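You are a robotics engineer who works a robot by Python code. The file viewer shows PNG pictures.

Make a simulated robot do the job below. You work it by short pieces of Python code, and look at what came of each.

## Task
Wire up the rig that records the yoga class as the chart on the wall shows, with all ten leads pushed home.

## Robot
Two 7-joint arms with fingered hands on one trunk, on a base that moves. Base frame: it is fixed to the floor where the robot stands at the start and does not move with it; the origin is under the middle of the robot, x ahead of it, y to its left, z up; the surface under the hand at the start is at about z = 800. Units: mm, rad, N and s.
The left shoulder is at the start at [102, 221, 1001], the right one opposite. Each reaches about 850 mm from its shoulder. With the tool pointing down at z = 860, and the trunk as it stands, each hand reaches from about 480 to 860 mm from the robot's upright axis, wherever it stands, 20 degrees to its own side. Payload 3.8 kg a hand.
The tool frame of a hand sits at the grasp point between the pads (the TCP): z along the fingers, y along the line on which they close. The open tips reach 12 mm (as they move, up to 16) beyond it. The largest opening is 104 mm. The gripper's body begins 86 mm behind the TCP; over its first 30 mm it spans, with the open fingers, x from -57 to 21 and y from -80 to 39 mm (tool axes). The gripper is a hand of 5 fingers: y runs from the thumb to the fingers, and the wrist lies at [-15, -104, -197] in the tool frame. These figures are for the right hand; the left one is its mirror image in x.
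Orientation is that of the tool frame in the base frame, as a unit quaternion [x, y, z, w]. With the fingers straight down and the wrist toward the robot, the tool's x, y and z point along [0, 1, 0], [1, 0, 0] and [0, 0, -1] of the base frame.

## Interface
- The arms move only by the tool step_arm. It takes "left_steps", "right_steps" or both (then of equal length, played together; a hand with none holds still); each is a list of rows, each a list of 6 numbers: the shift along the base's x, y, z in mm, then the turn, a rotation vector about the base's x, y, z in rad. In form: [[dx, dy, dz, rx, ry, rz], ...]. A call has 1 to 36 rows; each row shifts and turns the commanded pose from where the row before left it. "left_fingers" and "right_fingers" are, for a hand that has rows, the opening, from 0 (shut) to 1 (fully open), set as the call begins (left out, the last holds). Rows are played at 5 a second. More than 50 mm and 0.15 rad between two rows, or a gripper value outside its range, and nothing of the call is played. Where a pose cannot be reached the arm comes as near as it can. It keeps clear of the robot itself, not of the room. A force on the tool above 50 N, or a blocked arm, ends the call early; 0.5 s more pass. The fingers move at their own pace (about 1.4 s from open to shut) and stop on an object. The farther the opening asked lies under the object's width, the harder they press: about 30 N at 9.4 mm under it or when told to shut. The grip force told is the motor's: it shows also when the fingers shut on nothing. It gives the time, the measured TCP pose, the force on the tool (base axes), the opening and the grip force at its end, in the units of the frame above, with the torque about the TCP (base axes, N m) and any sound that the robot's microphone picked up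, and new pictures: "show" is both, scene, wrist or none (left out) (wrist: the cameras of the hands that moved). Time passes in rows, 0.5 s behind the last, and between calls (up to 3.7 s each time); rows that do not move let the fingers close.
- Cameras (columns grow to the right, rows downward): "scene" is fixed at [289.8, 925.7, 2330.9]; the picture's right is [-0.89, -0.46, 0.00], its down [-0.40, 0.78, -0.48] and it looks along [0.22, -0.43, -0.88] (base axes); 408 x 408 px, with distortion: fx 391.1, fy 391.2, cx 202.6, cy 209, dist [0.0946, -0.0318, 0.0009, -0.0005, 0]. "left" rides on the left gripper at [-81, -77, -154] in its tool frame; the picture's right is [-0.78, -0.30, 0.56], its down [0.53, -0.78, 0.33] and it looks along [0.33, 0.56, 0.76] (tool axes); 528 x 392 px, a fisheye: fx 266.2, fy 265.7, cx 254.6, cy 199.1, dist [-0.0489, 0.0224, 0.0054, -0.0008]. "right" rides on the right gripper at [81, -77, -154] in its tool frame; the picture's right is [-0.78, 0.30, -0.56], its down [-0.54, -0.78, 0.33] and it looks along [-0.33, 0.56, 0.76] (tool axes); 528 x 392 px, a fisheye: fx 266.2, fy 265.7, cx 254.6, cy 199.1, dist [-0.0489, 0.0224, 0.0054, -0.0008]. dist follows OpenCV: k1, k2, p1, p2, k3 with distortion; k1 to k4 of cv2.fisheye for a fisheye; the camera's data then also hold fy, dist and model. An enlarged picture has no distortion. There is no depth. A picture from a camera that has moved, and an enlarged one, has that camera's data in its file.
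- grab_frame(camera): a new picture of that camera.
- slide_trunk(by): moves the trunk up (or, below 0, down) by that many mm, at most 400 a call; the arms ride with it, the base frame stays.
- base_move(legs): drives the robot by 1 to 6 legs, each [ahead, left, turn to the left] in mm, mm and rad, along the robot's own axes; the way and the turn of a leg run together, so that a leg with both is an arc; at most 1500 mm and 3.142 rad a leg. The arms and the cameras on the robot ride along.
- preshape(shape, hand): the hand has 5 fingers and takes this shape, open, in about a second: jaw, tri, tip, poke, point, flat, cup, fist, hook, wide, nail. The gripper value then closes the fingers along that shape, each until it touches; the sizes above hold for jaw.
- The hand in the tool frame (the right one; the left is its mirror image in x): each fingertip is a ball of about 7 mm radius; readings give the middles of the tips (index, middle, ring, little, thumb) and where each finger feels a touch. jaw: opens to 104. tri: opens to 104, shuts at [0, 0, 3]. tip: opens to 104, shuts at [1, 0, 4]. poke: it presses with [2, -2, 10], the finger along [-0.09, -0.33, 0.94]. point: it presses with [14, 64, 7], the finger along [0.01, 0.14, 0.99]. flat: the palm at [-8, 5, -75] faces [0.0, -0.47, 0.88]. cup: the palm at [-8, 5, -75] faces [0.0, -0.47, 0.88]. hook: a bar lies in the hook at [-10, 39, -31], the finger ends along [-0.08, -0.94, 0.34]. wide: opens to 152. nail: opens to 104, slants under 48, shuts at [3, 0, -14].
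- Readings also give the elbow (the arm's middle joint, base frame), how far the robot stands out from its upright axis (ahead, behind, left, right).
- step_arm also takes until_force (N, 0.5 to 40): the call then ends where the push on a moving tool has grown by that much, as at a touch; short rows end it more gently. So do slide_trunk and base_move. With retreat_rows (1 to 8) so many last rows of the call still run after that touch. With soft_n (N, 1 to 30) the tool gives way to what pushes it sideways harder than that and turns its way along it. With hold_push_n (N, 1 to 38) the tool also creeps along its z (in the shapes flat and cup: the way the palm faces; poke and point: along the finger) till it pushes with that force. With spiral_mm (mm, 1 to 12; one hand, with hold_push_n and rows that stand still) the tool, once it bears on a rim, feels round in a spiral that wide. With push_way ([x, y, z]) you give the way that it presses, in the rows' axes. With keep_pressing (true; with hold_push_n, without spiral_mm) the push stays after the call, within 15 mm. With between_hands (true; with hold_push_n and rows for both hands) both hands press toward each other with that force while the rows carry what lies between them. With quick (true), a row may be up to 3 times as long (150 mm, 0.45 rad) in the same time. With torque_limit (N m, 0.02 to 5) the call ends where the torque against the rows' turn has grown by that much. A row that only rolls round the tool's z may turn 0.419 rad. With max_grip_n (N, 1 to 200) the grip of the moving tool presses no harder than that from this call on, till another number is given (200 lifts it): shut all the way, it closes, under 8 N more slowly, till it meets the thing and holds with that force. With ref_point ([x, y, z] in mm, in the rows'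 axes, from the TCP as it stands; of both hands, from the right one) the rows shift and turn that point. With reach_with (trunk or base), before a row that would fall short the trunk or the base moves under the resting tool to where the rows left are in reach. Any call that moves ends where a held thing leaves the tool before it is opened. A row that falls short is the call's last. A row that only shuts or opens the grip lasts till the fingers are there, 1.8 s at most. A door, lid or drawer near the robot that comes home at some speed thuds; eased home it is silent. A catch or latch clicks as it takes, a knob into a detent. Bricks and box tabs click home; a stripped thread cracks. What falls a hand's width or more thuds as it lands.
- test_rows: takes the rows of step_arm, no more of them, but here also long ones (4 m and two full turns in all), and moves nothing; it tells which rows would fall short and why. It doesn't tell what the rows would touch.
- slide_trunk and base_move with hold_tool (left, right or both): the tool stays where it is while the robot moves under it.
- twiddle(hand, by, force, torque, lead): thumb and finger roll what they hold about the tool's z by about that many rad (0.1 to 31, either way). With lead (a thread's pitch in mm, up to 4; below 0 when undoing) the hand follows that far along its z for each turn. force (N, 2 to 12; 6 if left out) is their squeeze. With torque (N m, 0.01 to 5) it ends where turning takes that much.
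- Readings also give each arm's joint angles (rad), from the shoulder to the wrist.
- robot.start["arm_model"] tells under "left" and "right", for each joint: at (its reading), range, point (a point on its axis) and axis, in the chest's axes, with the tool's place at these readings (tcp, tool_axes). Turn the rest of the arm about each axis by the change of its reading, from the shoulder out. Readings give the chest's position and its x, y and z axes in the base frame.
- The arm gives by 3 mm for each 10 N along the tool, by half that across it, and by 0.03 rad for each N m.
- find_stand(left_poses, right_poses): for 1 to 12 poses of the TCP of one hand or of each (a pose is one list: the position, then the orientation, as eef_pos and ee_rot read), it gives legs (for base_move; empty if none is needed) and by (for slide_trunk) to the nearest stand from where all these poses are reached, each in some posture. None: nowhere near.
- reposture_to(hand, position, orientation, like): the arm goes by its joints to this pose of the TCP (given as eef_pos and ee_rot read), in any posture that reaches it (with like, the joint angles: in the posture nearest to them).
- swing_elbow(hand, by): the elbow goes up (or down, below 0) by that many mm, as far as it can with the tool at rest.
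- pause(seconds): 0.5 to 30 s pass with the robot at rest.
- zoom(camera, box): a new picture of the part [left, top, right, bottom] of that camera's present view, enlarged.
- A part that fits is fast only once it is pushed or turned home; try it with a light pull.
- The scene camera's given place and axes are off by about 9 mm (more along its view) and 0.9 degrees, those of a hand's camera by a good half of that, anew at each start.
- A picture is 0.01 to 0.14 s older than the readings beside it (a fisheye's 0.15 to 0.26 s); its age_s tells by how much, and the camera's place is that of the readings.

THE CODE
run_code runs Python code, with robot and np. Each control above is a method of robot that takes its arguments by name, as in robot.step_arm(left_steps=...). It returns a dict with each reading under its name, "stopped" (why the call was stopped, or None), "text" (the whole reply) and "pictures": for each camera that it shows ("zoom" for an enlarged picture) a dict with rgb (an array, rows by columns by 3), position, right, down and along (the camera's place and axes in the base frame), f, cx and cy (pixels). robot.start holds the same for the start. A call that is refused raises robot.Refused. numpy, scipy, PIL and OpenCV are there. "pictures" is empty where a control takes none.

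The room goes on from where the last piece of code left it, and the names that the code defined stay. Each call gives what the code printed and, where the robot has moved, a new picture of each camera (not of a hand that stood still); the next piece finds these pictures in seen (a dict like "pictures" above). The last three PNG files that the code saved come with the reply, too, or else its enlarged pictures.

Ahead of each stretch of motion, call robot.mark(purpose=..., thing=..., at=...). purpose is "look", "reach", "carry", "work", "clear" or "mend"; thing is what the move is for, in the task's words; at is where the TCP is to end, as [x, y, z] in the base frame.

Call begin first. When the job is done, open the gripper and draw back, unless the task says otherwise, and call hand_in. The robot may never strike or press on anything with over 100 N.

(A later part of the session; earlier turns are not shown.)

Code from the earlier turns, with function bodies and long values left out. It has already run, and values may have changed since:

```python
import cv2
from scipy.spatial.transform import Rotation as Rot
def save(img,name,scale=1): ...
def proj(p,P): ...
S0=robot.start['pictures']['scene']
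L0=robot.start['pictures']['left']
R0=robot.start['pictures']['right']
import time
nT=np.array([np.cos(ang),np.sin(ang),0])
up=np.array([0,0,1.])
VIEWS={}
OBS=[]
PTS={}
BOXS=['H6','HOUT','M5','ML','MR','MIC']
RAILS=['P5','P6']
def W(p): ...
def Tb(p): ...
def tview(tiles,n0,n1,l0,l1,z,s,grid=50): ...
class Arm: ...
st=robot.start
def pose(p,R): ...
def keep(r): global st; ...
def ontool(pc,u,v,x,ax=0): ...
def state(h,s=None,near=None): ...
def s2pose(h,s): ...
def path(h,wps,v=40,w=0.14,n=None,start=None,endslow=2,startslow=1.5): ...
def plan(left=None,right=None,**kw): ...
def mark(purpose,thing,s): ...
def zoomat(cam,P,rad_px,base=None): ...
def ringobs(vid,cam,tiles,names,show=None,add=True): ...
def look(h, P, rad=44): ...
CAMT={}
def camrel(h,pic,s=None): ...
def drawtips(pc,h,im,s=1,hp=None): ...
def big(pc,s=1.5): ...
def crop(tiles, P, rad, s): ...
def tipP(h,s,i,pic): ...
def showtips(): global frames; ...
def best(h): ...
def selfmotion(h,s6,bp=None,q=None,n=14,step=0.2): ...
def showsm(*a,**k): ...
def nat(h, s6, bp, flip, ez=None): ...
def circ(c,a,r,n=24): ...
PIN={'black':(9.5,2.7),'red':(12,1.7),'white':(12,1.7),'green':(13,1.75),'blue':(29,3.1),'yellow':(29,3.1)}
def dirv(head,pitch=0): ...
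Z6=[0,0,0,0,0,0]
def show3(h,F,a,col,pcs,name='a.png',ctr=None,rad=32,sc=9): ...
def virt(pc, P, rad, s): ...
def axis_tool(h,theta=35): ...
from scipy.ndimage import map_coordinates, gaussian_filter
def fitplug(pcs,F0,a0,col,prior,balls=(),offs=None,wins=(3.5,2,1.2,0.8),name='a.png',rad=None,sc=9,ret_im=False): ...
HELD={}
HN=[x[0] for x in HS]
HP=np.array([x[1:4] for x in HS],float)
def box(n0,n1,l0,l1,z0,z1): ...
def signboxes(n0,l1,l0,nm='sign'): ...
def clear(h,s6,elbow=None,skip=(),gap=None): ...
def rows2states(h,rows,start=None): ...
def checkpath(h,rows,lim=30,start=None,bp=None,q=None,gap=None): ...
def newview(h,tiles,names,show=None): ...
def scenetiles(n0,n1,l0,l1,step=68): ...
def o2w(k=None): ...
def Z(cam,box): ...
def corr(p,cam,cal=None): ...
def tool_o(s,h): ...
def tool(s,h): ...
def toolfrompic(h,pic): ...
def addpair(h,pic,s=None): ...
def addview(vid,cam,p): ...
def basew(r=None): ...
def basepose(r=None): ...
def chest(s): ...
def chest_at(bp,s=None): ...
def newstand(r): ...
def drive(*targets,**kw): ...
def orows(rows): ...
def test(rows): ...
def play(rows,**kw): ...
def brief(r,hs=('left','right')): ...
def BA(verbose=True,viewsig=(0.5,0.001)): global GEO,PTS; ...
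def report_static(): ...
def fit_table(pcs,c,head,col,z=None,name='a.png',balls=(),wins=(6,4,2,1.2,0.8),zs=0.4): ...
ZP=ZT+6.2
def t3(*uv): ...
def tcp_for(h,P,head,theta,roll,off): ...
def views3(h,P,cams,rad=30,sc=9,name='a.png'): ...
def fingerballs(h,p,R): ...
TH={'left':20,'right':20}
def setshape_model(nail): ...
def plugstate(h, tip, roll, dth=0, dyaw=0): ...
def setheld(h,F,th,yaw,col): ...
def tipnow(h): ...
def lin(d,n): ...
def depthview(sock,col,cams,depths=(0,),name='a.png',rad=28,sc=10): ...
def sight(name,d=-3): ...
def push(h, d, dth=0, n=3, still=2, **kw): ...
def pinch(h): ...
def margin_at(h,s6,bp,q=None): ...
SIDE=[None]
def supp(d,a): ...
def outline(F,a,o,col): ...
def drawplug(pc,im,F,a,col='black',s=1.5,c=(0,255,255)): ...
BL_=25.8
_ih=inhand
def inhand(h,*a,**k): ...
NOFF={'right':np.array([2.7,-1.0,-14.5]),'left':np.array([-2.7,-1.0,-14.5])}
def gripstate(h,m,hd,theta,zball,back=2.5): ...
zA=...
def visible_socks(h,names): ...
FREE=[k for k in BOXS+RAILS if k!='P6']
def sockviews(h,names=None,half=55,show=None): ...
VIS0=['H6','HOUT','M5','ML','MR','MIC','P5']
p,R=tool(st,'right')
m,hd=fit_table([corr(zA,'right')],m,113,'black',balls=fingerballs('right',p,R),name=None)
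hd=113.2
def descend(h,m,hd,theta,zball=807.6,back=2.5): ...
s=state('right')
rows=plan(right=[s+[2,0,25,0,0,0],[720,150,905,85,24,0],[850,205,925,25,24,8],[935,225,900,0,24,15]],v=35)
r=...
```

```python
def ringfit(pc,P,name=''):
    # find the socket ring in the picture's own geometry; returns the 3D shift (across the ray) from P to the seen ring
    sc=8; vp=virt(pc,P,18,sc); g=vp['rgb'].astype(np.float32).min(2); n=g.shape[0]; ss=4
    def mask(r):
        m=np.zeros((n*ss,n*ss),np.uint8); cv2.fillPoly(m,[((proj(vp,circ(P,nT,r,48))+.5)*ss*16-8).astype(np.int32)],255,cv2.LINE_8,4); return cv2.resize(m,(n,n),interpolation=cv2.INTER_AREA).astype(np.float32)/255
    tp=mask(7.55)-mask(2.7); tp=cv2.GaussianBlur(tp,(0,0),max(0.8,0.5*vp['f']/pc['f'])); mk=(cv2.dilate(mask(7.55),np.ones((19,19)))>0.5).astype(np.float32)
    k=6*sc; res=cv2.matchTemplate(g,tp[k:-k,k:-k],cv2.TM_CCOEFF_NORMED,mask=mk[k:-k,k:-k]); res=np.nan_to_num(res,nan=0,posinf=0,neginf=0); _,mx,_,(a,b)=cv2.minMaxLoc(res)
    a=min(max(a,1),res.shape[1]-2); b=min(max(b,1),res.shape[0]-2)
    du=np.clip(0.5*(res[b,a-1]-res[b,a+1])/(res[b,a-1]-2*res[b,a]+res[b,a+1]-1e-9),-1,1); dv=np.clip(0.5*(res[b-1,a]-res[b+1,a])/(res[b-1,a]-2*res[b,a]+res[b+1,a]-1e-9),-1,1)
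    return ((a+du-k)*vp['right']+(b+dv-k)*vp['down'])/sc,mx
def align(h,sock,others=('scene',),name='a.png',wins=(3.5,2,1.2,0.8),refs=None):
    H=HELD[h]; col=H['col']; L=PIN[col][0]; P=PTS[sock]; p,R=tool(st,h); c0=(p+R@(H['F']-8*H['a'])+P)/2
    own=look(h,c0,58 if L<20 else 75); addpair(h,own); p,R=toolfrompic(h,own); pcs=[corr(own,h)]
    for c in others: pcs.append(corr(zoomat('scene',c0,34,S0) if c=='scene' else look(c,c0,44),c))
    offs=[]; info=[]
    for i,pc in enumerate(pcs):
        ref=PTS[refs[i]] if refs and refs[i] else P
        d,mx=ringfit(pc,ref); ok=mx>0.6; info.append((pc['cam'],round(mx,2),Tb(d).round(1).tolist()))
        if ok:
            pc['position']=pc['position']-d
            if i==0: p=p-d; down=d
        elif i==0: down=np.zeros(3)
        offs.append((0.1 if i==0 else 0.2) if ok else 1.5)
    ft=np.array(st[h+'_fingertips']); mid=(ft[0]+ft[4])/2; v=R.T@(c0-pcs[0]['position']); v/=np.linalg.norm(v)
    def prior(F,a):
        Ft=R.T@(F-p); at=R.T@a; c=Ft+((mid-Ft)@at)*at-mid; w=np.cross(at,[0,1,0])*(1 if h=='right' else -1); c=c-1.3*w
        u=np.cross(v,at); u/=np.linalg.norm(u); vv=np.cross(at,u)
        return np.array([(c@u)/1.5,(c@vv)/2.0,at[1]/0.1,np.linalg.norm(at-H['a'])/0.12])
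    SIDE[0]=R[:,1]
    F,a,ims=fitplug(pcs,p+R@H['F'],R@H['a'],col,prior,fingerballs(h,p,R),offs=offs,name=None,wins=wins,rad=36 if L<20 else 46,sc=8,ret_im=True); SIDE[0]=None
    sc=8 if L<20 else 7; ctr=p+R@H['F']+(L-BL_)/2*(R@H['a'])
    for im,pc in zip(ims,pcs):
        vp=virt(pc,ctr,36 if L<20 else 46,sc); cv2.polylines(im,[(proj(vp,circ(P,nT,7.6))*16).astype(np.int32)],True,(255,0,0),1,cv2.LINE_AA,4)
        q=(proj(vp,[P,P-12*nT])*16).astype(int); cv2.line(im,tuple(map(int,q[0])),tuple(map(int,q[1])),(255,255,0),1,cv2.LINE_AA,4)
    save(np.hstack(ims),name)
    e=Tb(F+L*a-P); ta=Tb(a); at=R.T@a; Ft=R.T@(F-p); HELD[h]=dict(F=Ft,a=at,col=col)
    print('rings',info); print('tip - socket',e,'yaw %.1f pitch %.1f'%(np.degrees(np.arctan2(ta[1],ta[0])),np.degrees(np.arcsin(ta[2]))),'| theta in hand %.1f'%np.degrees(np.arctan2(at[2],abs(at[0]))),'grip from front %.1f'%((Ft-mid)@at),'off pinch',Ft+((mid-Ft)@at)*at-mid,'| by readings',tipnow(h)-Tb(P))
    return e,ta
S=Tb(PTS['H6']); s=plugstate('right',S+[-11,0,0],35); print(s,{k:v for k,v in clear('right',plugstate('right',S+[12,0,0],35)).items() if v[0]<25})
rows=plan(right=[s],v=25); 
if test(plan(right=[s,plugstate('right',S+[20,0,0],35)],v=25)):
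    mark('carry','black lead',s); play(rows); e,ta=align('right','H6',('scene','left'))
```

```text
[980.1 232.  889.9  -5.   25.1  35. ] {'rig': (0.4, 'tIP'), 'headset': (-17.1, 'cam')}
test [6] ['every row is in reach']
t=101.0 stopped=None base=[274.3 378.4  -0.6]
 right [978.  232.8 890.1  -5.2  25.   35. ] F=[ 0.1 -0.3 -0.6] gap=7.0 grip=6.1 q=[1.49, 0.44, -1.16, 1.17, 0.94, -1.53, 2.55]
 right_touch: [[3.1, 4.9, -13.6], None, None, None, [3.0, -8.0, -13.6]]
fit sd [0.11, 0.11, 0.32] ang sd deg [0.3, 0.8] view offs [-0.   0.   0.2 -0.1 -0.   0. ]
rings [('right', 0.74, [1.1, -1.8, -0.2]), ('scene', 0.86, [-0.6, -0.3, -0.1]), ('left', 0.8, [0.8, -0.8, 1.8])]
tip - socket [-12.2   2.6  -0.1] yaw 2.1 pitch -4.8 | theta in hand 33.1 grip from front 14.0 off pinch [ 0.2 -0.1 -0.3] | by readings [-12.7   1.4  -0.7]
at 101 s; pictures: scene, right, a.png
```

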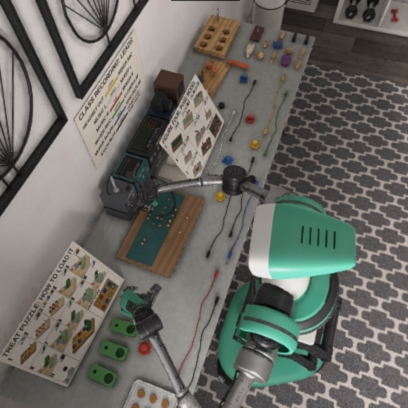

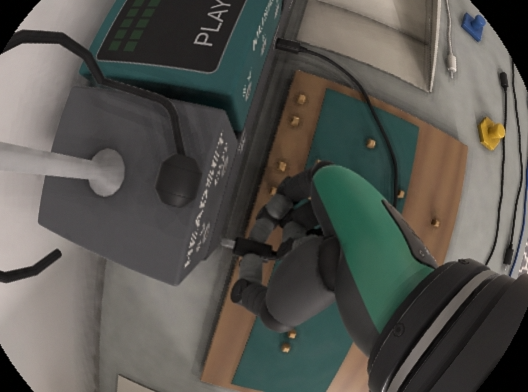

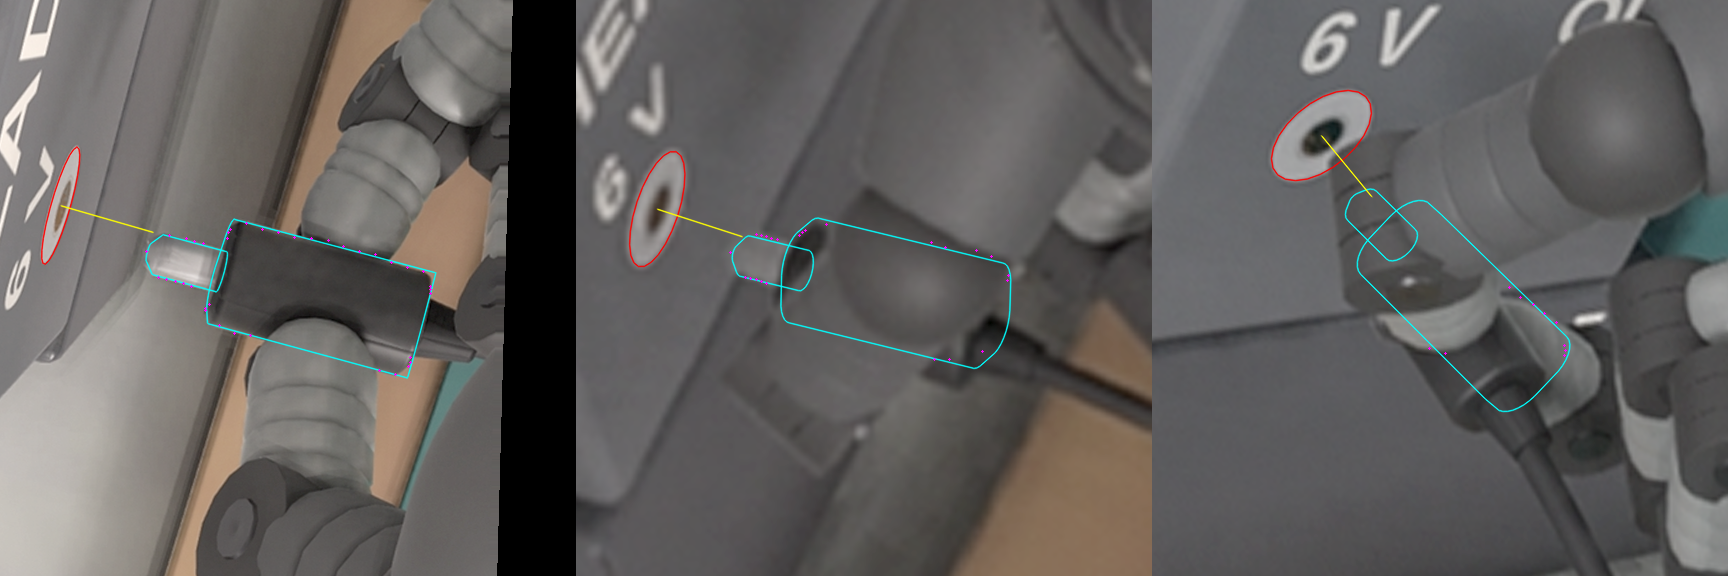

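```python
_outline=outline
def outline(F,a,o,col):
    P,N,Wt=_outline(F,a,o,col); v=F-o; v/=np.linalg.norm(v); n=np.cross(a,v); n/=np.linalg.norm(n); X=[];M=[]
    for sg in(1,-1):
        for s in(3.5,4.8,6.1,7.4): X.append(F-(BL_+s)*a+sg*(4.1-s*0.18)*n); M.append(sg*n)
    return np.vstack([P,X]),np.vstack([N,M]),np.r_[Wt,[0.8]*8]
def fitplug(pcs,F0,a0,col,prior,balls=(),offs=None,wins=(3.5,2,1.2,0.8),name='a.png',rad=None,sc=9,ret_im=False,starts=None):
    L=PIN[col][0]; rad=rad or (32 if L<20 else 42); sc=sc if L<20 else 7
    ctr=F0+(L-BL_)/2*a0; vps=[virt(pc,ctr,rad,sc) for pc in pcs]; G=[]
    for vp,pc in zip(vps,pcs):
        g=np.log(vp['rgb'].astype(np.float32)+25); sig=max(1.2,0.6*vp['f']/pc['f']); G.append([gaussian_filter(g[...,c],sig) for c in range(3)])
    e1=np.cross(up,a0); e1/=np.linalg.norm(e1); e2=np.cross(a0,e1); offs=offs or [0.05]+[0.7]*(len(pcs)-1)
    def unpack(x):
        a=a0+x[3]*e1/50+x[4]*e2/50; return F0+x[:3],a/np.linalg.norm(a)
    def run(x,wins):
        for win in wins:
            F,a=unpack(x); cand=[]; score=0
            for i,vp in enumerate(vps):
                P,N,Wt=outline(F,a,vp['position'],col); q0=proj(vp,P); q=q0+x[5+2*i:7+2*i]*sc; nn=proj(vp,P+N)-q0; nn/=np.linalg.norm(nn,axis=1)[:,None]
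                ok=np.ones(len(P),bool); d=(P-vp['position']); D=np.linalg.norm(d,axis=1); d/=D[:,None]
                for c,r in balls:
                    t=d@(c-vp['position']); dist=np.linalg.norm(np.cross(d,c-vp['position']),axis=1); ok&=~((dist<r)&(t<D+2))
                ts=np.arange(-win*sc-1,win*sc+1.5,0.5); pts_=q[:,None]+ts[None,:,None]*nn[:,None]; tn=np.stack([-nn[:,1],nn[:,0]],1)
                prof=[np.mean([map_coordinates(g,[pts_[...,1]+k*tn[:,1:2],pts_[...,0]+k*tn[:,0:1]],order=1,mode='nearest') for k in(-5,-2.5,0,2.5,5)],0) for g in G[i]]
                gr=np.sqrt(sum(np.gradient(p_,axis=1)**2 for p_ in prof)); gr2=gr*np.exp(-0.5*(ts/(win*sc*1.0))**2)
                j=gr2.argmax(1); stg=gr[np.arange(len(P)),j]; ok&=(j>1)&(j<len(ts)-2)&(stg>0.008); w=ok*Wt*np.clip(stg/0.04,0.3,1)
                cand.append((q+ts[j][:,None]*nn,nn,w)); score+=(w*np.exp(-0.5*(ts[j]/sc/0.3)**2)).sum()
            def res(x):
                F,a=unpack(x); out=[]
                for i,vp in enumerate(vps):
                    P,N,_=outline(F,a,vp['position'],col); q=proj(vp,P)+x[5+2*i:7+2*i]*sc; e,nn,w=cand[i]; out.append(w*((q-e)*nn).sum(1)/sc/(0.15*win+0.1))
                return np.concatenate(out),np.concatenate([x[5:]/np.repeat(offs,2),prior(F,a)])
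            r,pr=res(x); J=[];Jp=[]
            for k in range(len(x)):
                dx=np.zeros(len(x)); dx[k]=0.05; r2,p2=res(x+dx); J.append((r2-r)/0.05); Jp.append((p2-pr)/0.05)
            J=np.array(J).T; Jp=np.array(Jp).T; dx=np.zeros(len(x))
            for it in range(8):
                w=1/(1+(r+J@dx)**2); A=J.T@(w[:,None]*J)+Jp.T@Jp+1e-4*np.eye(len(x)); dx=-np.linalg.solve(A,J.T@(w*r)+Jp.T@pr)
            x=x+dx
        return score-0.5*(pr@pr),x,cand,A
    outs=[]
    for s_ in (starts or [(0,0,0)]):
        x=np.zeros(5+2*len(pcs)); x[4]=np.radians(s_[0])*50; x[:3]=e2*(np.radians(s_[0])*14+s_[2])+a0*s_[1]
        outs.append(run(x,tuple(wins)+(0.8,)))
    sco,x,cand,A=max(outs,key=lambda o:o[0])
    F,a=unpack(x); ims=[]
    for i,vp in enumerate(vps):
        v2=dict(vp); v2['cx']+=x[5+2*i]*sc; v2['cy']+=x[6+2*i]*sc; im=(255*(vp['rgb']/255.)**0.7).astype(np.uint8); drawplug(v2,im,F,a,col,1)
        for e,w in zip(cand[i][0],cand[i][2]):
            if w>0: cv2.circle(im,(int(round(e[0])),int(round(e[1]))),1,(255,0,255),-1)
        ims.append(im)
    sd=np.sqrt(np.diag(np.linalg.inv(A)))
    print('fit score',sorted([round(o[0]) for o in outs])[::-1][:4],'sd',np.round(sd[:3],2).tolist(),'ang',np.round(sd[3:5]/50*57.3,1).tolist(),'offs',x[5:])
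    if name: save(np.hstack(ims),name)
    return (F,a,ims) if ret_im else (F,a)
STARTS=[(p_,d_,z_) for p_ in(-8,0,8,16) for d_,z_ in((0,0),(1.5,0),(0,2),(0,-2))]
_fit=fitplug
def fitplug(*a,**k):
    if SIDE[0] is not None and 'starts' not in k: k['starts']=STARTS
    return _fit(*a,**k)
def fingerballs(h,p,R):
    if h is None: return []
    ft=np.array(st[h+'_fingertips']); out=[]; nail=st[h+'_shape']=='nail'; k=(.97,-.2) if nail else (.62,-.78); mx=np.array([1 if h=='right' else -1,1,1])
    for t,d in((ft[0],np.array([0,k[0],k[1]])),(ft[4],np.array([0,-k[0],k[1]]))):
        for s in(0,7,14,21): out.append((p+R@(t+s*d),7.6+s*0.11))
    for nm,r in(('t',10),('tMCP',13),('tb',20),('iPIP',9),('i',9),('mDIP',8)): out.append((p+R@(HP[HN.index(nm)]*mx),r))
    return out
t=time.time(); e,ta=align('right','H6',('scene','left')); print(time.time()-t)
```

```text
fit score [63, 63, 62, 62] sd [0.11, 0.11, 0.25] ang [0.2, 0.5] offs [ 0.  -0.  -0.2 -0.1  0.   0.2]
rings [('right', 0.74, [1.1, -1.8, -0.2]), ('scene', 0.86, [-0.6, -0.3, -0.1]), ('left', 0.8, [0.8, -0.8, 1.8])]
tip - socket [-11.8   2.3   1.3] yaw -0.6 pitch 6.0 | theta in hand 22.7 grip from front 14.3 off pinch [-0.9  1.   2.5] | by readings [-12.3   1.1   0.8]
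5.533896446228027
at 101 s; pictures: a.png
```

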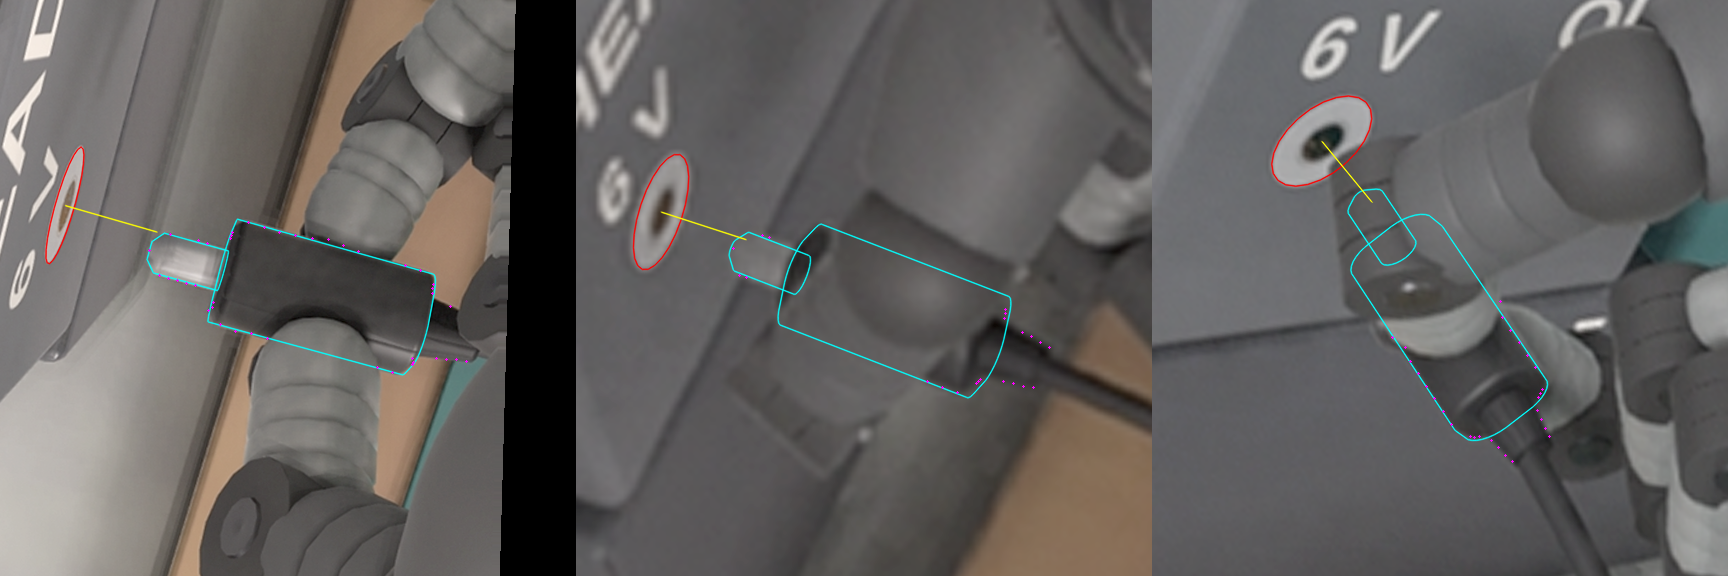

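```python
def enter(h,e,ta,depth=2.5,keep_pitch=0.0,keep_yaw=0.0,**kw):
    H=HELD[h]; p,R=tool(st,h); m=R@(H['F']+PIN[H['col']][0]*H['a']); a=W(ta); tg=dirv(keep_yaw,keep_pitch)
    rv=np.cross(a,tg); rv=rv/np.linalg.norm(rv)*np.arcsin(np.linalg.norm(rv)); n1=max(2,int(np.ceil(np.linalg.norm(rv)/0.06))); rows=[]
    d1=np.array([max(-e[0]-5,0),-e[1],-e[2]])
    for i in range(n1):
        m2=Rot.from_rotvec(rv/n1).apply(m); rows.append(list(W(d1/n1)-(m2-m))+list(rv/n1)); m=m2
    rest=depth-e[0]-d1[0]; rows+=lin([rest,0,0],max(2,int(np.ceil(rest/2.6))))+[Z6]*2
    return play({h+'_steps':rows},**kw)
mark('work','black lead',plugstate('right',S+[9.5,0,0],35))
r=enter('right',e,ta,keep_pitch=2.5); e,ta=align('right','H6',('scene','left'),refs=['HOUT',None,None])
```

```text
t=102.6 stopped=None base=[274.3 378.4  -0.6]
 right [992.8 229.5 890.8  -6.6  21.1  34.7] F=[-3.6 -0.9 -0.7] gap=7.0 grip=5.9 q=[1.54, 0.36, -1.16, 0.99, 0.97, -1.54, 2.44]
 right_touch: [[2.6, 4.9, -13.3], None, None, None, [2.3, -6.8, -14.5]]
fit score [66, 66, 66, 65] sd [0.41, 0.39, 0.7] ang [0.2, 0.5] offs [ 0.6 -1.5 -0.   0.1 -0.1 -1.2]
rings [('right', 0.04, [-2.7, 3.3, -0.2]), ('scene', 0.69, [-0.2, 0.1, -0.1]), ('left', 0.25, [1.2, 0.8, 0.3])]
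tip - socket [ 1.9 -0.2  1.6] yaw -0.3 pitch 2.1 | theta in hand 22.9 grip from front 13.8 off pinch [-0.9 -0.9  1.8] | by readings [ 2.8 -0.9  1.7]
at 103 s; pictures: scene, right, a.png
```

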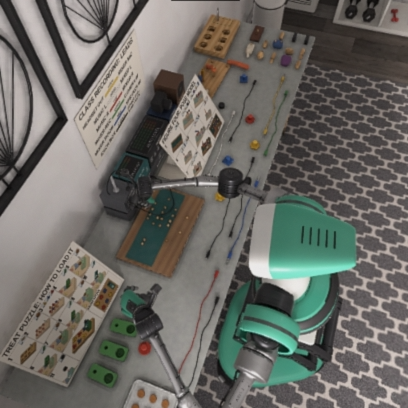

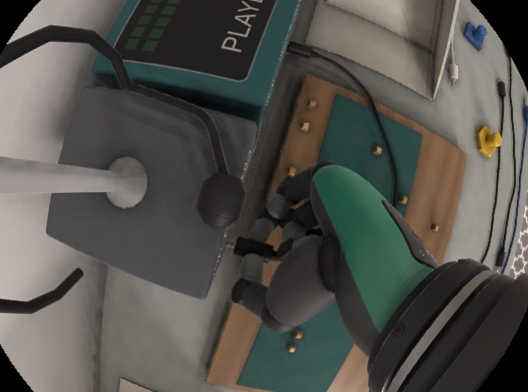

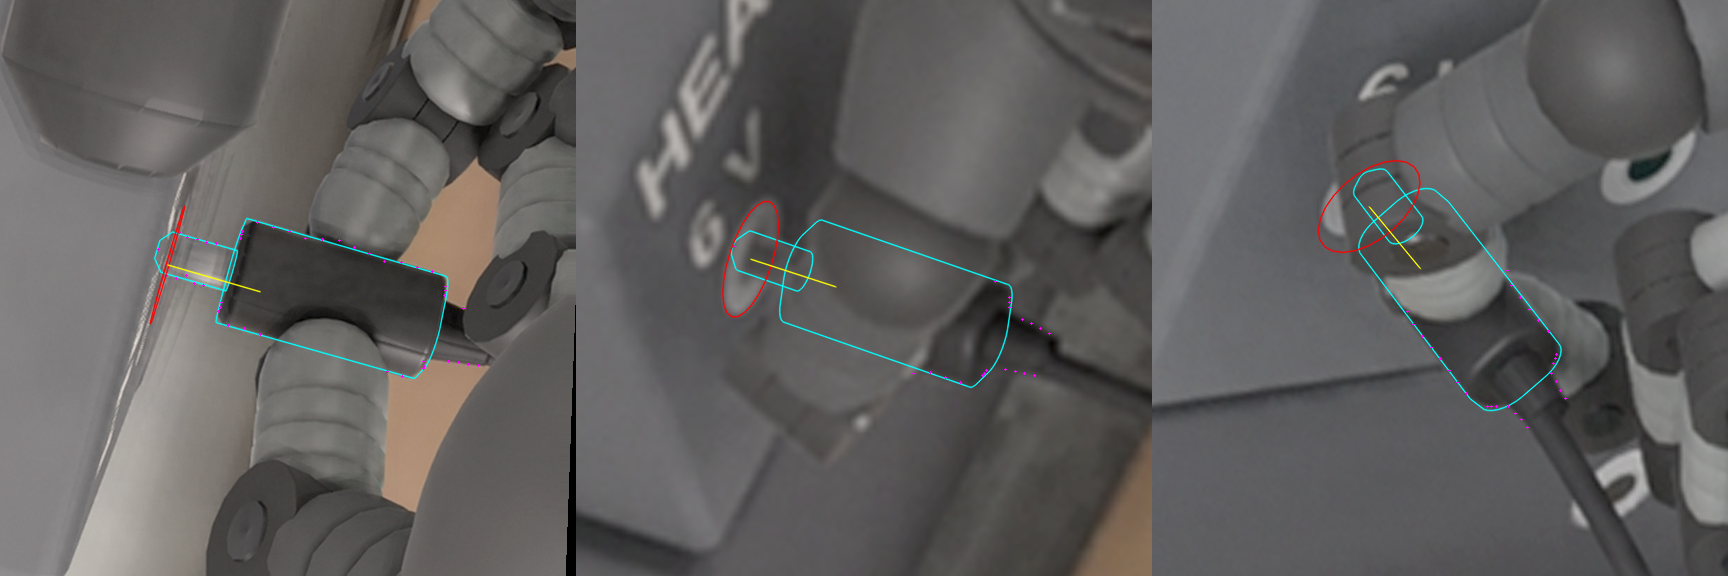

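```python
r=play({'right_steps':[Z6]+lin([10,-0.2,-0.3],5)+[Z6]*2},right_fingers=0.0,max_grip_n=26); print(r['right_fingertips'],'pinch-S',pinch('right')-S)
depthview('H6','black',['right','left'],(9.5,),rad=30,sc=10)
```

```text
t=104.4 stopped=None base=[274.3 378.4  -0.6]
 right [999.  231.8 891.2  -6.5  21.2  34.7] F=[-8.7  0.3  1.7] gap=6.2 grip=25.7 q=[1.55, 0.32, -1.16, 0.91, 0.96, -1.52, 2.41]
 right_touch: [[2.6, 4.8, -11.4], None, None, None, [4.0, -7.2, -12.1]]
 heard: snap
[[2.1, 9.8, -12.8], [-7.7, -3.0, -58.1], [-25.0, -4.1, -65.8], [-37.3, -4.7, -70.6], [0.6, -12.3, -15.7]] pinch-S [-15.7  -0.6   1.9]
at 104 s; pictures: scene, right, a.png
```

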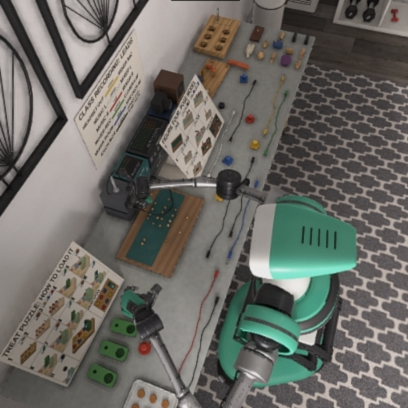

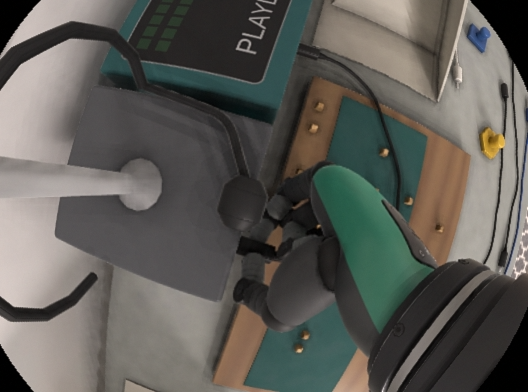

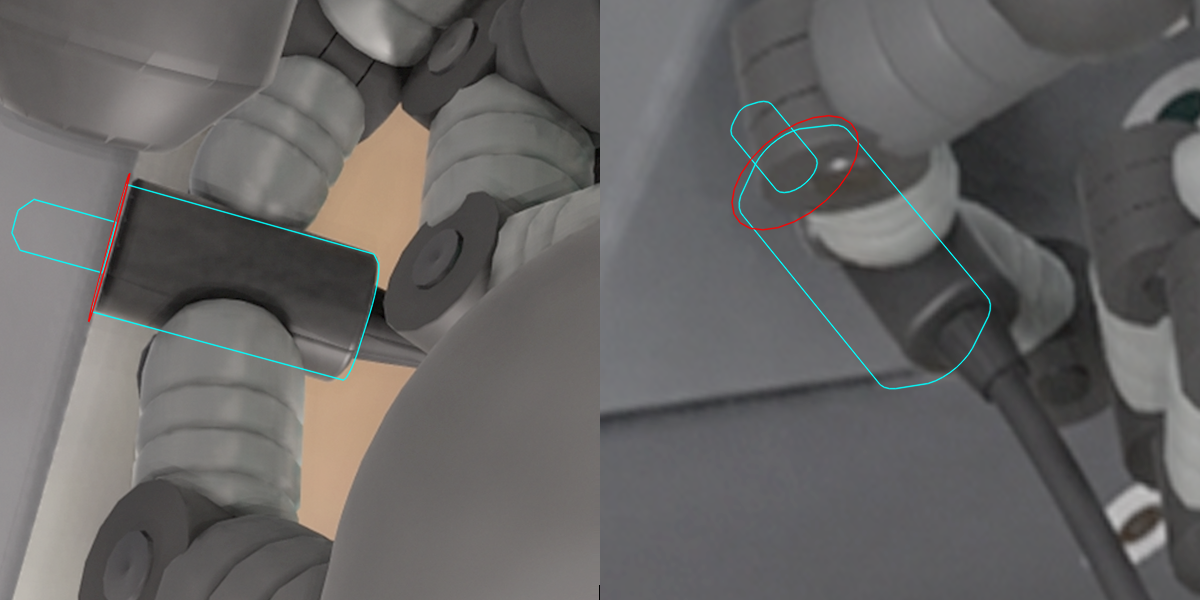

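```python
r=play({'right_steps':lin([3,0,0],2)+[Z6]+lin([-11,0,0],3)+[Z6]*2})
FREE.remove('H6'); VIS0.remove('H6')
s=state('right'); mark('clear','black lead',[780,200,1100])
rows=plan(right=[s+[-8,-6,20,0,0,0],[915,205,980,10,22,20],[780,200,1100,60,25,0]],left=[[690,580,980,-90,35,0],[660,575,900,-90,35,0]],v=35)
rows={k:[Z6]+v for k,v in rows.items()}; checkpath('right',rows['right_steps'],gap=20)
if test(rows):
    r=play(rows,right_fingers=0.19,left_fingers=0.25)
    zS=scenetiles(500,700,330,900,90); save(tview(zS,490,760,300,920,ZP,1.8),'b.png')
```

```text
t=106.1 stopped=None base=[274.6 378.4  -0.6]
 right [998.4 231.  891.   -6.2  21.4  34.6] F=[6.3 2.2 2.3] gap=5.1 grip=26.0 q=[1.54, 0.34, -1.15, 0.96, 0.96, -1.52, 2.42]
 right_touch: [[2.9, 4.6, -10.9], None, None, None, [5.0, -7.9, -12.1]]
right rows 14 joint margin 0.15 {'rig': (3.1, 'tIP', 1), 'headset': (-23.2, 'cam', 1)}
test [14, 14] ['left hand would fall short: row 12 (row 12: joint 4 at its end (1 is at the shoulder); short by 17.0 mm and 0.0 rad; the last pose is in reach with the trunk moved by 50.0 mm; with reach_with the robot looks for a place from which the rows are in reach)']
at 106 s; pictures: scene
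```

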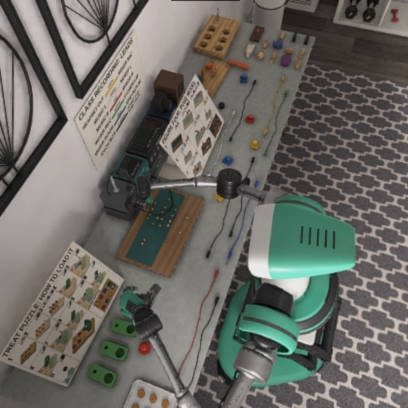

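```python
s=state('right')
rows=plan(right=[s+[-8,-6,20,0,0,0],[915,205,980,10,22,20],[790,200,1100,60,25,0]],left=[[715,580,900,-90,35,0]],v=35)
rows={k:[Z6]+v for k,v in rows.items()}
if test(rows):
    r=play(rows,right_fingers=0.19,left_fingers=0.25)
    zS=scenetiles(520,700,330,900,90); save(tview(zS,490,760,300,920,ZP,1.8),'b.png')
    save(look('right',W([1000,130,870]),90)['rgb'],'a.png',1.5)
```

```text
test [14, 14] ['every row is in reach']
t=111.5 stopped=None base=[274.4 378.4  -0.6]
 left [712.9 580.3 894.7 -90.3  35.1  -0.2] F=[ 0.3 -0.5 -0.1] gap=23.7 grip=0.0 q=[1.53, 1.66, -1.57, 2.35, 1.35, -0.53, 0.96]
 right [ 785.6  198.3 1098.4   59.5   24.8   -0. ] F=[ 0.2 -0.3 -0.1] gap=19.5 grip=0.0 q=[1.71, 1.04, -0.99, 2.14, 1.17, -1.66, 1.64]
at 112 s; pictures: scene, right, left, b.png, a.png
```

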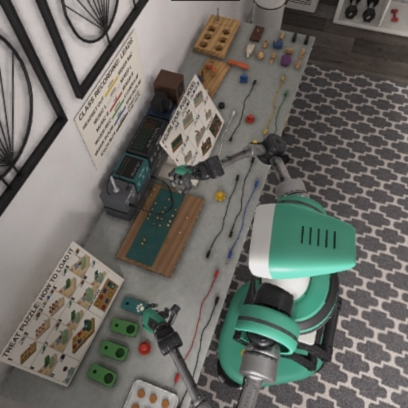

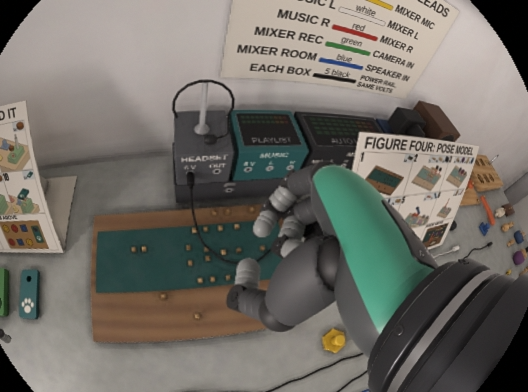

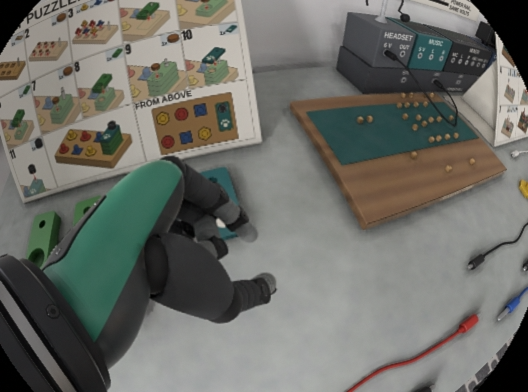

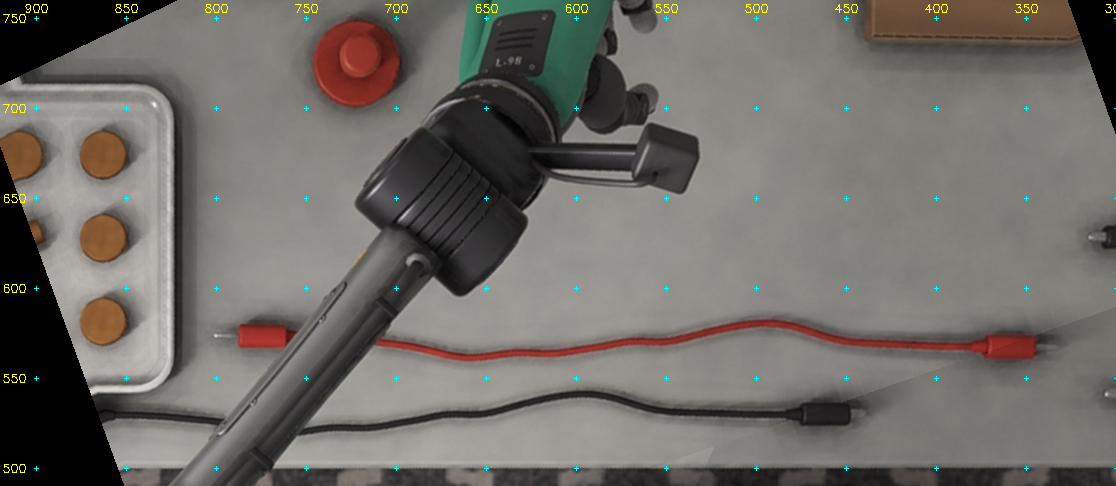

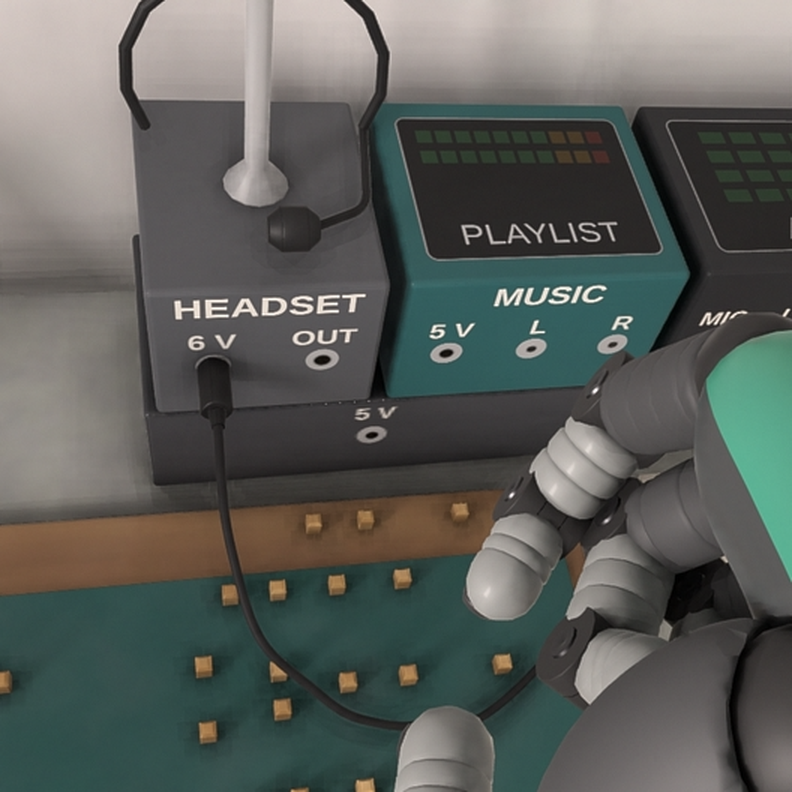

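```python
BA.__defaults__=(True,(1.0,0.002))
TH['left']=35
TOFF={'left':np.array([-0.6,-1.0,3.6]),'right':np.array([0.6,-1.0,3.6])}
def gripstate(h,m,hd,theta,zball,back=2.5): 
    g=np.array(m)-Tb(dirv(hd))*back; return tcp_for(h,[g[0],g[1],zball],hd,theta,0,(NOFF if st[h+'_shape']=='nail' else TOFF)[h])
m=np.array([530,461,ZP]); hd=-90
mark('reach','black lead',gripstate('left',m,hd,35,807))
r=drive((88,262))
rows=plan(left=[gripstate('left',m,hd,35,838)],v=25)
if test(rows):
    play(rows); p,R=tool(st,'left'); zA=look('left',W(m),44); addpair('left',zA)
    m,hd=fit_table([corr(zA,'left')],m,hd,'black',balls=fingerballs('left',p,R)); print(st['left_fingertips'])
```

```text
t=113.8 stopped=None base=[ 93.9 257.9   0. ]
 left [528.5 464.6 894.9 -89.9  35.   -0.2] F=[ 0.8  0.4 -0.1] gap=23.7 grip=0.0 q=[1.53, 1.66, -1.57, 2.35, 1.35, -0.54, 0.96]
 right [ 604.4   82.2 1099.3   59.8   24.8    0.1] F=[-0.6 -0.5 -0.4] gap=19.5 grip=0.1 q=[1.72, 1.04, -0.99, 2.14, 1.17, -1.66, 1.64]
test [4] ['every row is in reach']
t=115.6 stopped=None base=[ 94.2 258.2   0. ]
 left [532.3 465.9 843.4 -89.9  35.1  -0.1] F=[-0.7 -1.3 -0.7] gap=23.7 grip=0.1 q=[1.43, 1.61, -1.64, 2.28, 1.18, -0.41, 1.03]
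fit score [34] sd [0.19, 0.1, 0.45] ang [0.4, 0.9] offs [ 0. -0.]
plug centre [533.2 460.5 806.3] heading -90.7 pitch 0.6
[[0.5, 20.1, 3.8], [8.9, -4.3, -47.2], [24.4, -6.5, -55.2], [37.1, -7.8, -62.5], [0.2, -20.8, 2.8]]
at 116 s; pictures: scene, right, left, a.png
```

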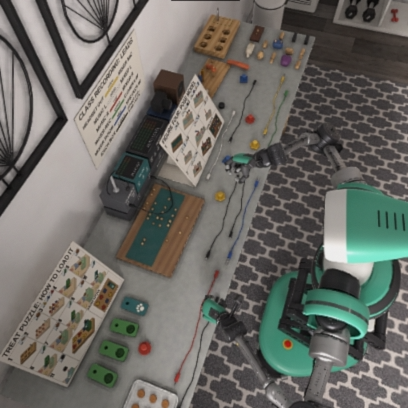

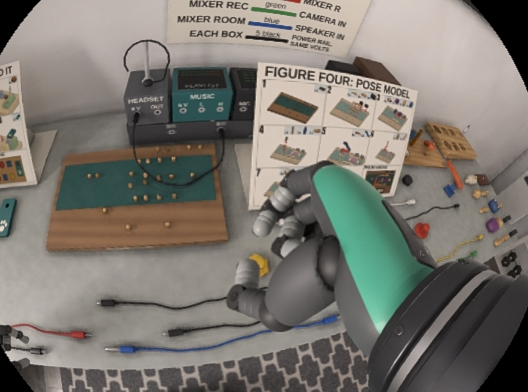

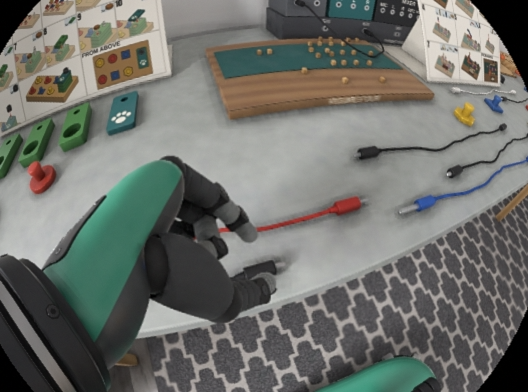

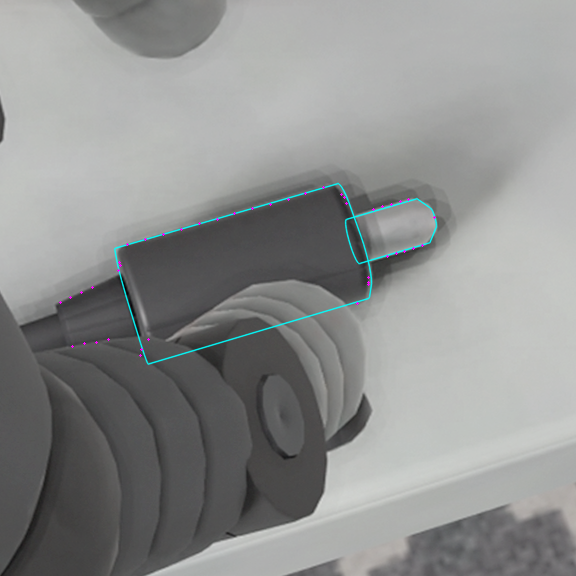

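```python
def pick(h,m,hd,theta,zball=807.3,back=2.5,N=6,want=3.5):
    r=descend(h,m,hd,theta,zball,back); fz=r[h+'_mean force'][2]
    for k in range(2):
        if fz<1.8: r=play({h+'_steps':lin([0,0,-1.6 if fz<0.7 else -1.0],1)+[Z6]*2}); fz=r[h+'_mean force'][2]
    if fz>9: print('too hard, not closing'); return r
    r=play({h+'_steps':[Z6]},**{h+'_fingers':0.0},max_grip_n=N); print('tips',r[h+'_fingertips'][0],r[h+'_fingertips'][4],'pinch',pinch(h)); TH[h]=theta; return r
r=pick('left',m,hd,35)
p1=inhand('left','black',('right',),name='a.png')
```

```text
t=117.4 stopped=None base=[ 94.2 258.2   0. ]
 left [533.2 465.  812.4 -90.4  35.1  -0.1] F=[-0.1  0.9  3.3] gap=25.0 grip=0.1 q=[1.37, 1.56, -1.67, 2.23, 1.08, -0.34, 1.08]
 left_touch: [[4.2, 20.9, 10.8], None, None, None, [4.7, -22.7, 12.8]]
pinch [532.9 463.1 809.8] want [533.2 460.5 806.3]
t=118.1 stopped=None base=[ 94.2 258.2   0. ]
 left [533.  464.7 812.4 -90.4  35.1  -0.1] F=[-0.3  0.3  3.4] gap=8.3 grip=0.0 q=[1.37, 1.56, -1.67, 2.23, 1.08, -0.34, 1.08]
 left_touch: [[-0.4, 6.1, 4.8], None, None, None, [3.9, -15.6, 10.9]]
tips [-0.6, 11.3, 5.7] [-1.9, -15.2, 4.1] pinch [531.  460.9 809.1]
fit score [56, 56, 56, 56] sd [0.26, 0.11, 0.62] ang [0.3, 0.7] offs [-0.  -0.   1.2 -2.4]
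t 118.1 front in tool [-10.4  -1.   13.9] theta 33.8 yaw -0.2 grip from front 12.6 axis off pinch [1.3 1.  2. ] tip [532.6 438.6 807. ] axis [-0.01, -1.0, 0.024]
at 118 s; pictures: scene, left, a.png
```

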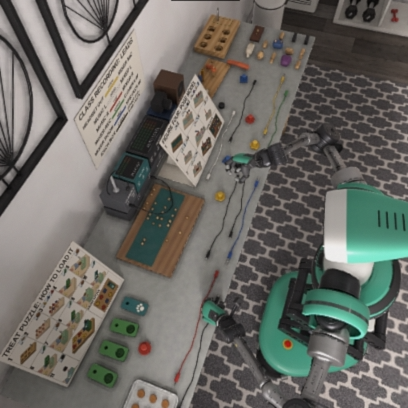

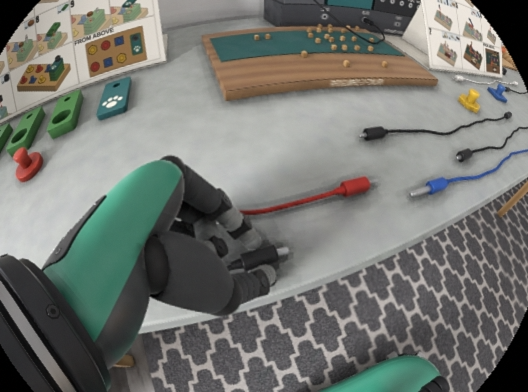

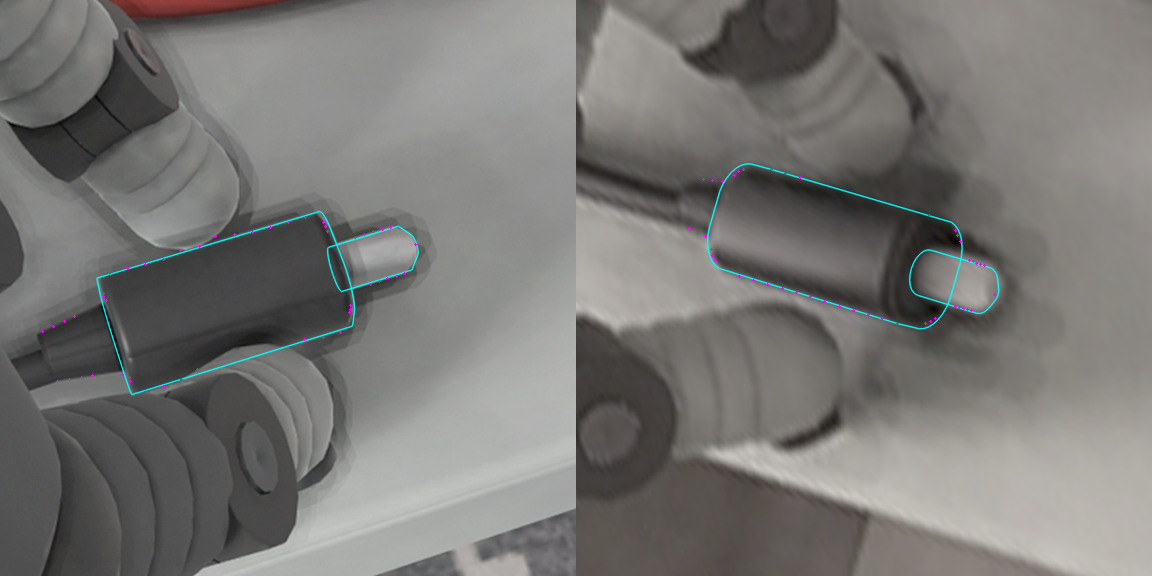

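```python
r=play({'left_steps':[Z6]*2},left_fingers=0.0,max_grip_n=6); print(r['left_fingertips'])
p1=inhand('left','black',('right',),name='b.png')
if r['left_finger_force']>4:
    s=state('left'); mark('carry','black lead',[600,440,1060])
    rows=plan(left=[s+[2,0,25,0,0,0],[570,470,950,-80,35,0],[610,440,1060,-60,35,0]],v=35)
    if test(rows):
        r=play(rows); p1=inhand('left','black',('right','scene'),name='a.png')
```

```text
t=119.1 stopped=None base=[ 94.2 258.2   0. ]
 left [532.9 464.6 812.2 -90.4  35.1  -0.1] F=[-0.7  0.1  3.6] gap=4.7 grip=5.9 q=[1.37, 1.56, -1.67, 2.23, 1.08, -0.34, 1.08]
 left_touch: [[-0.7, 5.6, 4.7], None, None, None, [0.0, -10.1, 5.9]]
[[-1.0, 10.5, 3.6], [9.5, -4.2, -52.8], [24.6, -8.3, -60.7], [35.4, -8.4, -65.5], [-2.1, -13.1, 3.4]]
fit score [43, 43, 43, 43] sd [0.28, 0.11, 0.67] ang [0.3, 0.8] offs [ 0.   0.   0.4 -1.6]
t 119.1 front in tool [-9.9 -1.5 14.8] theta 33.5 yaw -0.3 grip from front 13.2 axis off pinch [ 2.7 -0.1  4. ] tip [532.3 438.3 805.7] axis [-0.012, -1.0, 0.028]
test [10] ['every row is in reach']
t=121.5 stopped=None base=[ 94.2 258.2   0. ]
 left [ 610.3  441.2 1060.4  -60.6   34.8    0.4] F=[ 0.3 -0.4 -0.1] gap=6.4 grip=2.9 q=[1.81, 1.28, -1.28, 2.26, 1.15, -1.26, 1.76]
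 left_touch: [[0.0, 6.1, 5.2], None, None, None, [-0.4, -6.8, 3.7]]
fit score [47, 47, 47, 47] sd [0.32, 0.12, 0.78] ang [0.4, 1.1] offs [0.  0.  0.  0.  1.  2.1]
t 121.5 front in tool [-10.9  -2.1  12.4] theta 32.6 yaw -0.5 grip from front 12.9 axis off pinch [ 1.5 -0.8  2.3] tip [ 621.2  417.6 1054.4] axis [0.482, -0.875, 0.041]
at 122 s; pictures: scene, left, b.png, a.png
```

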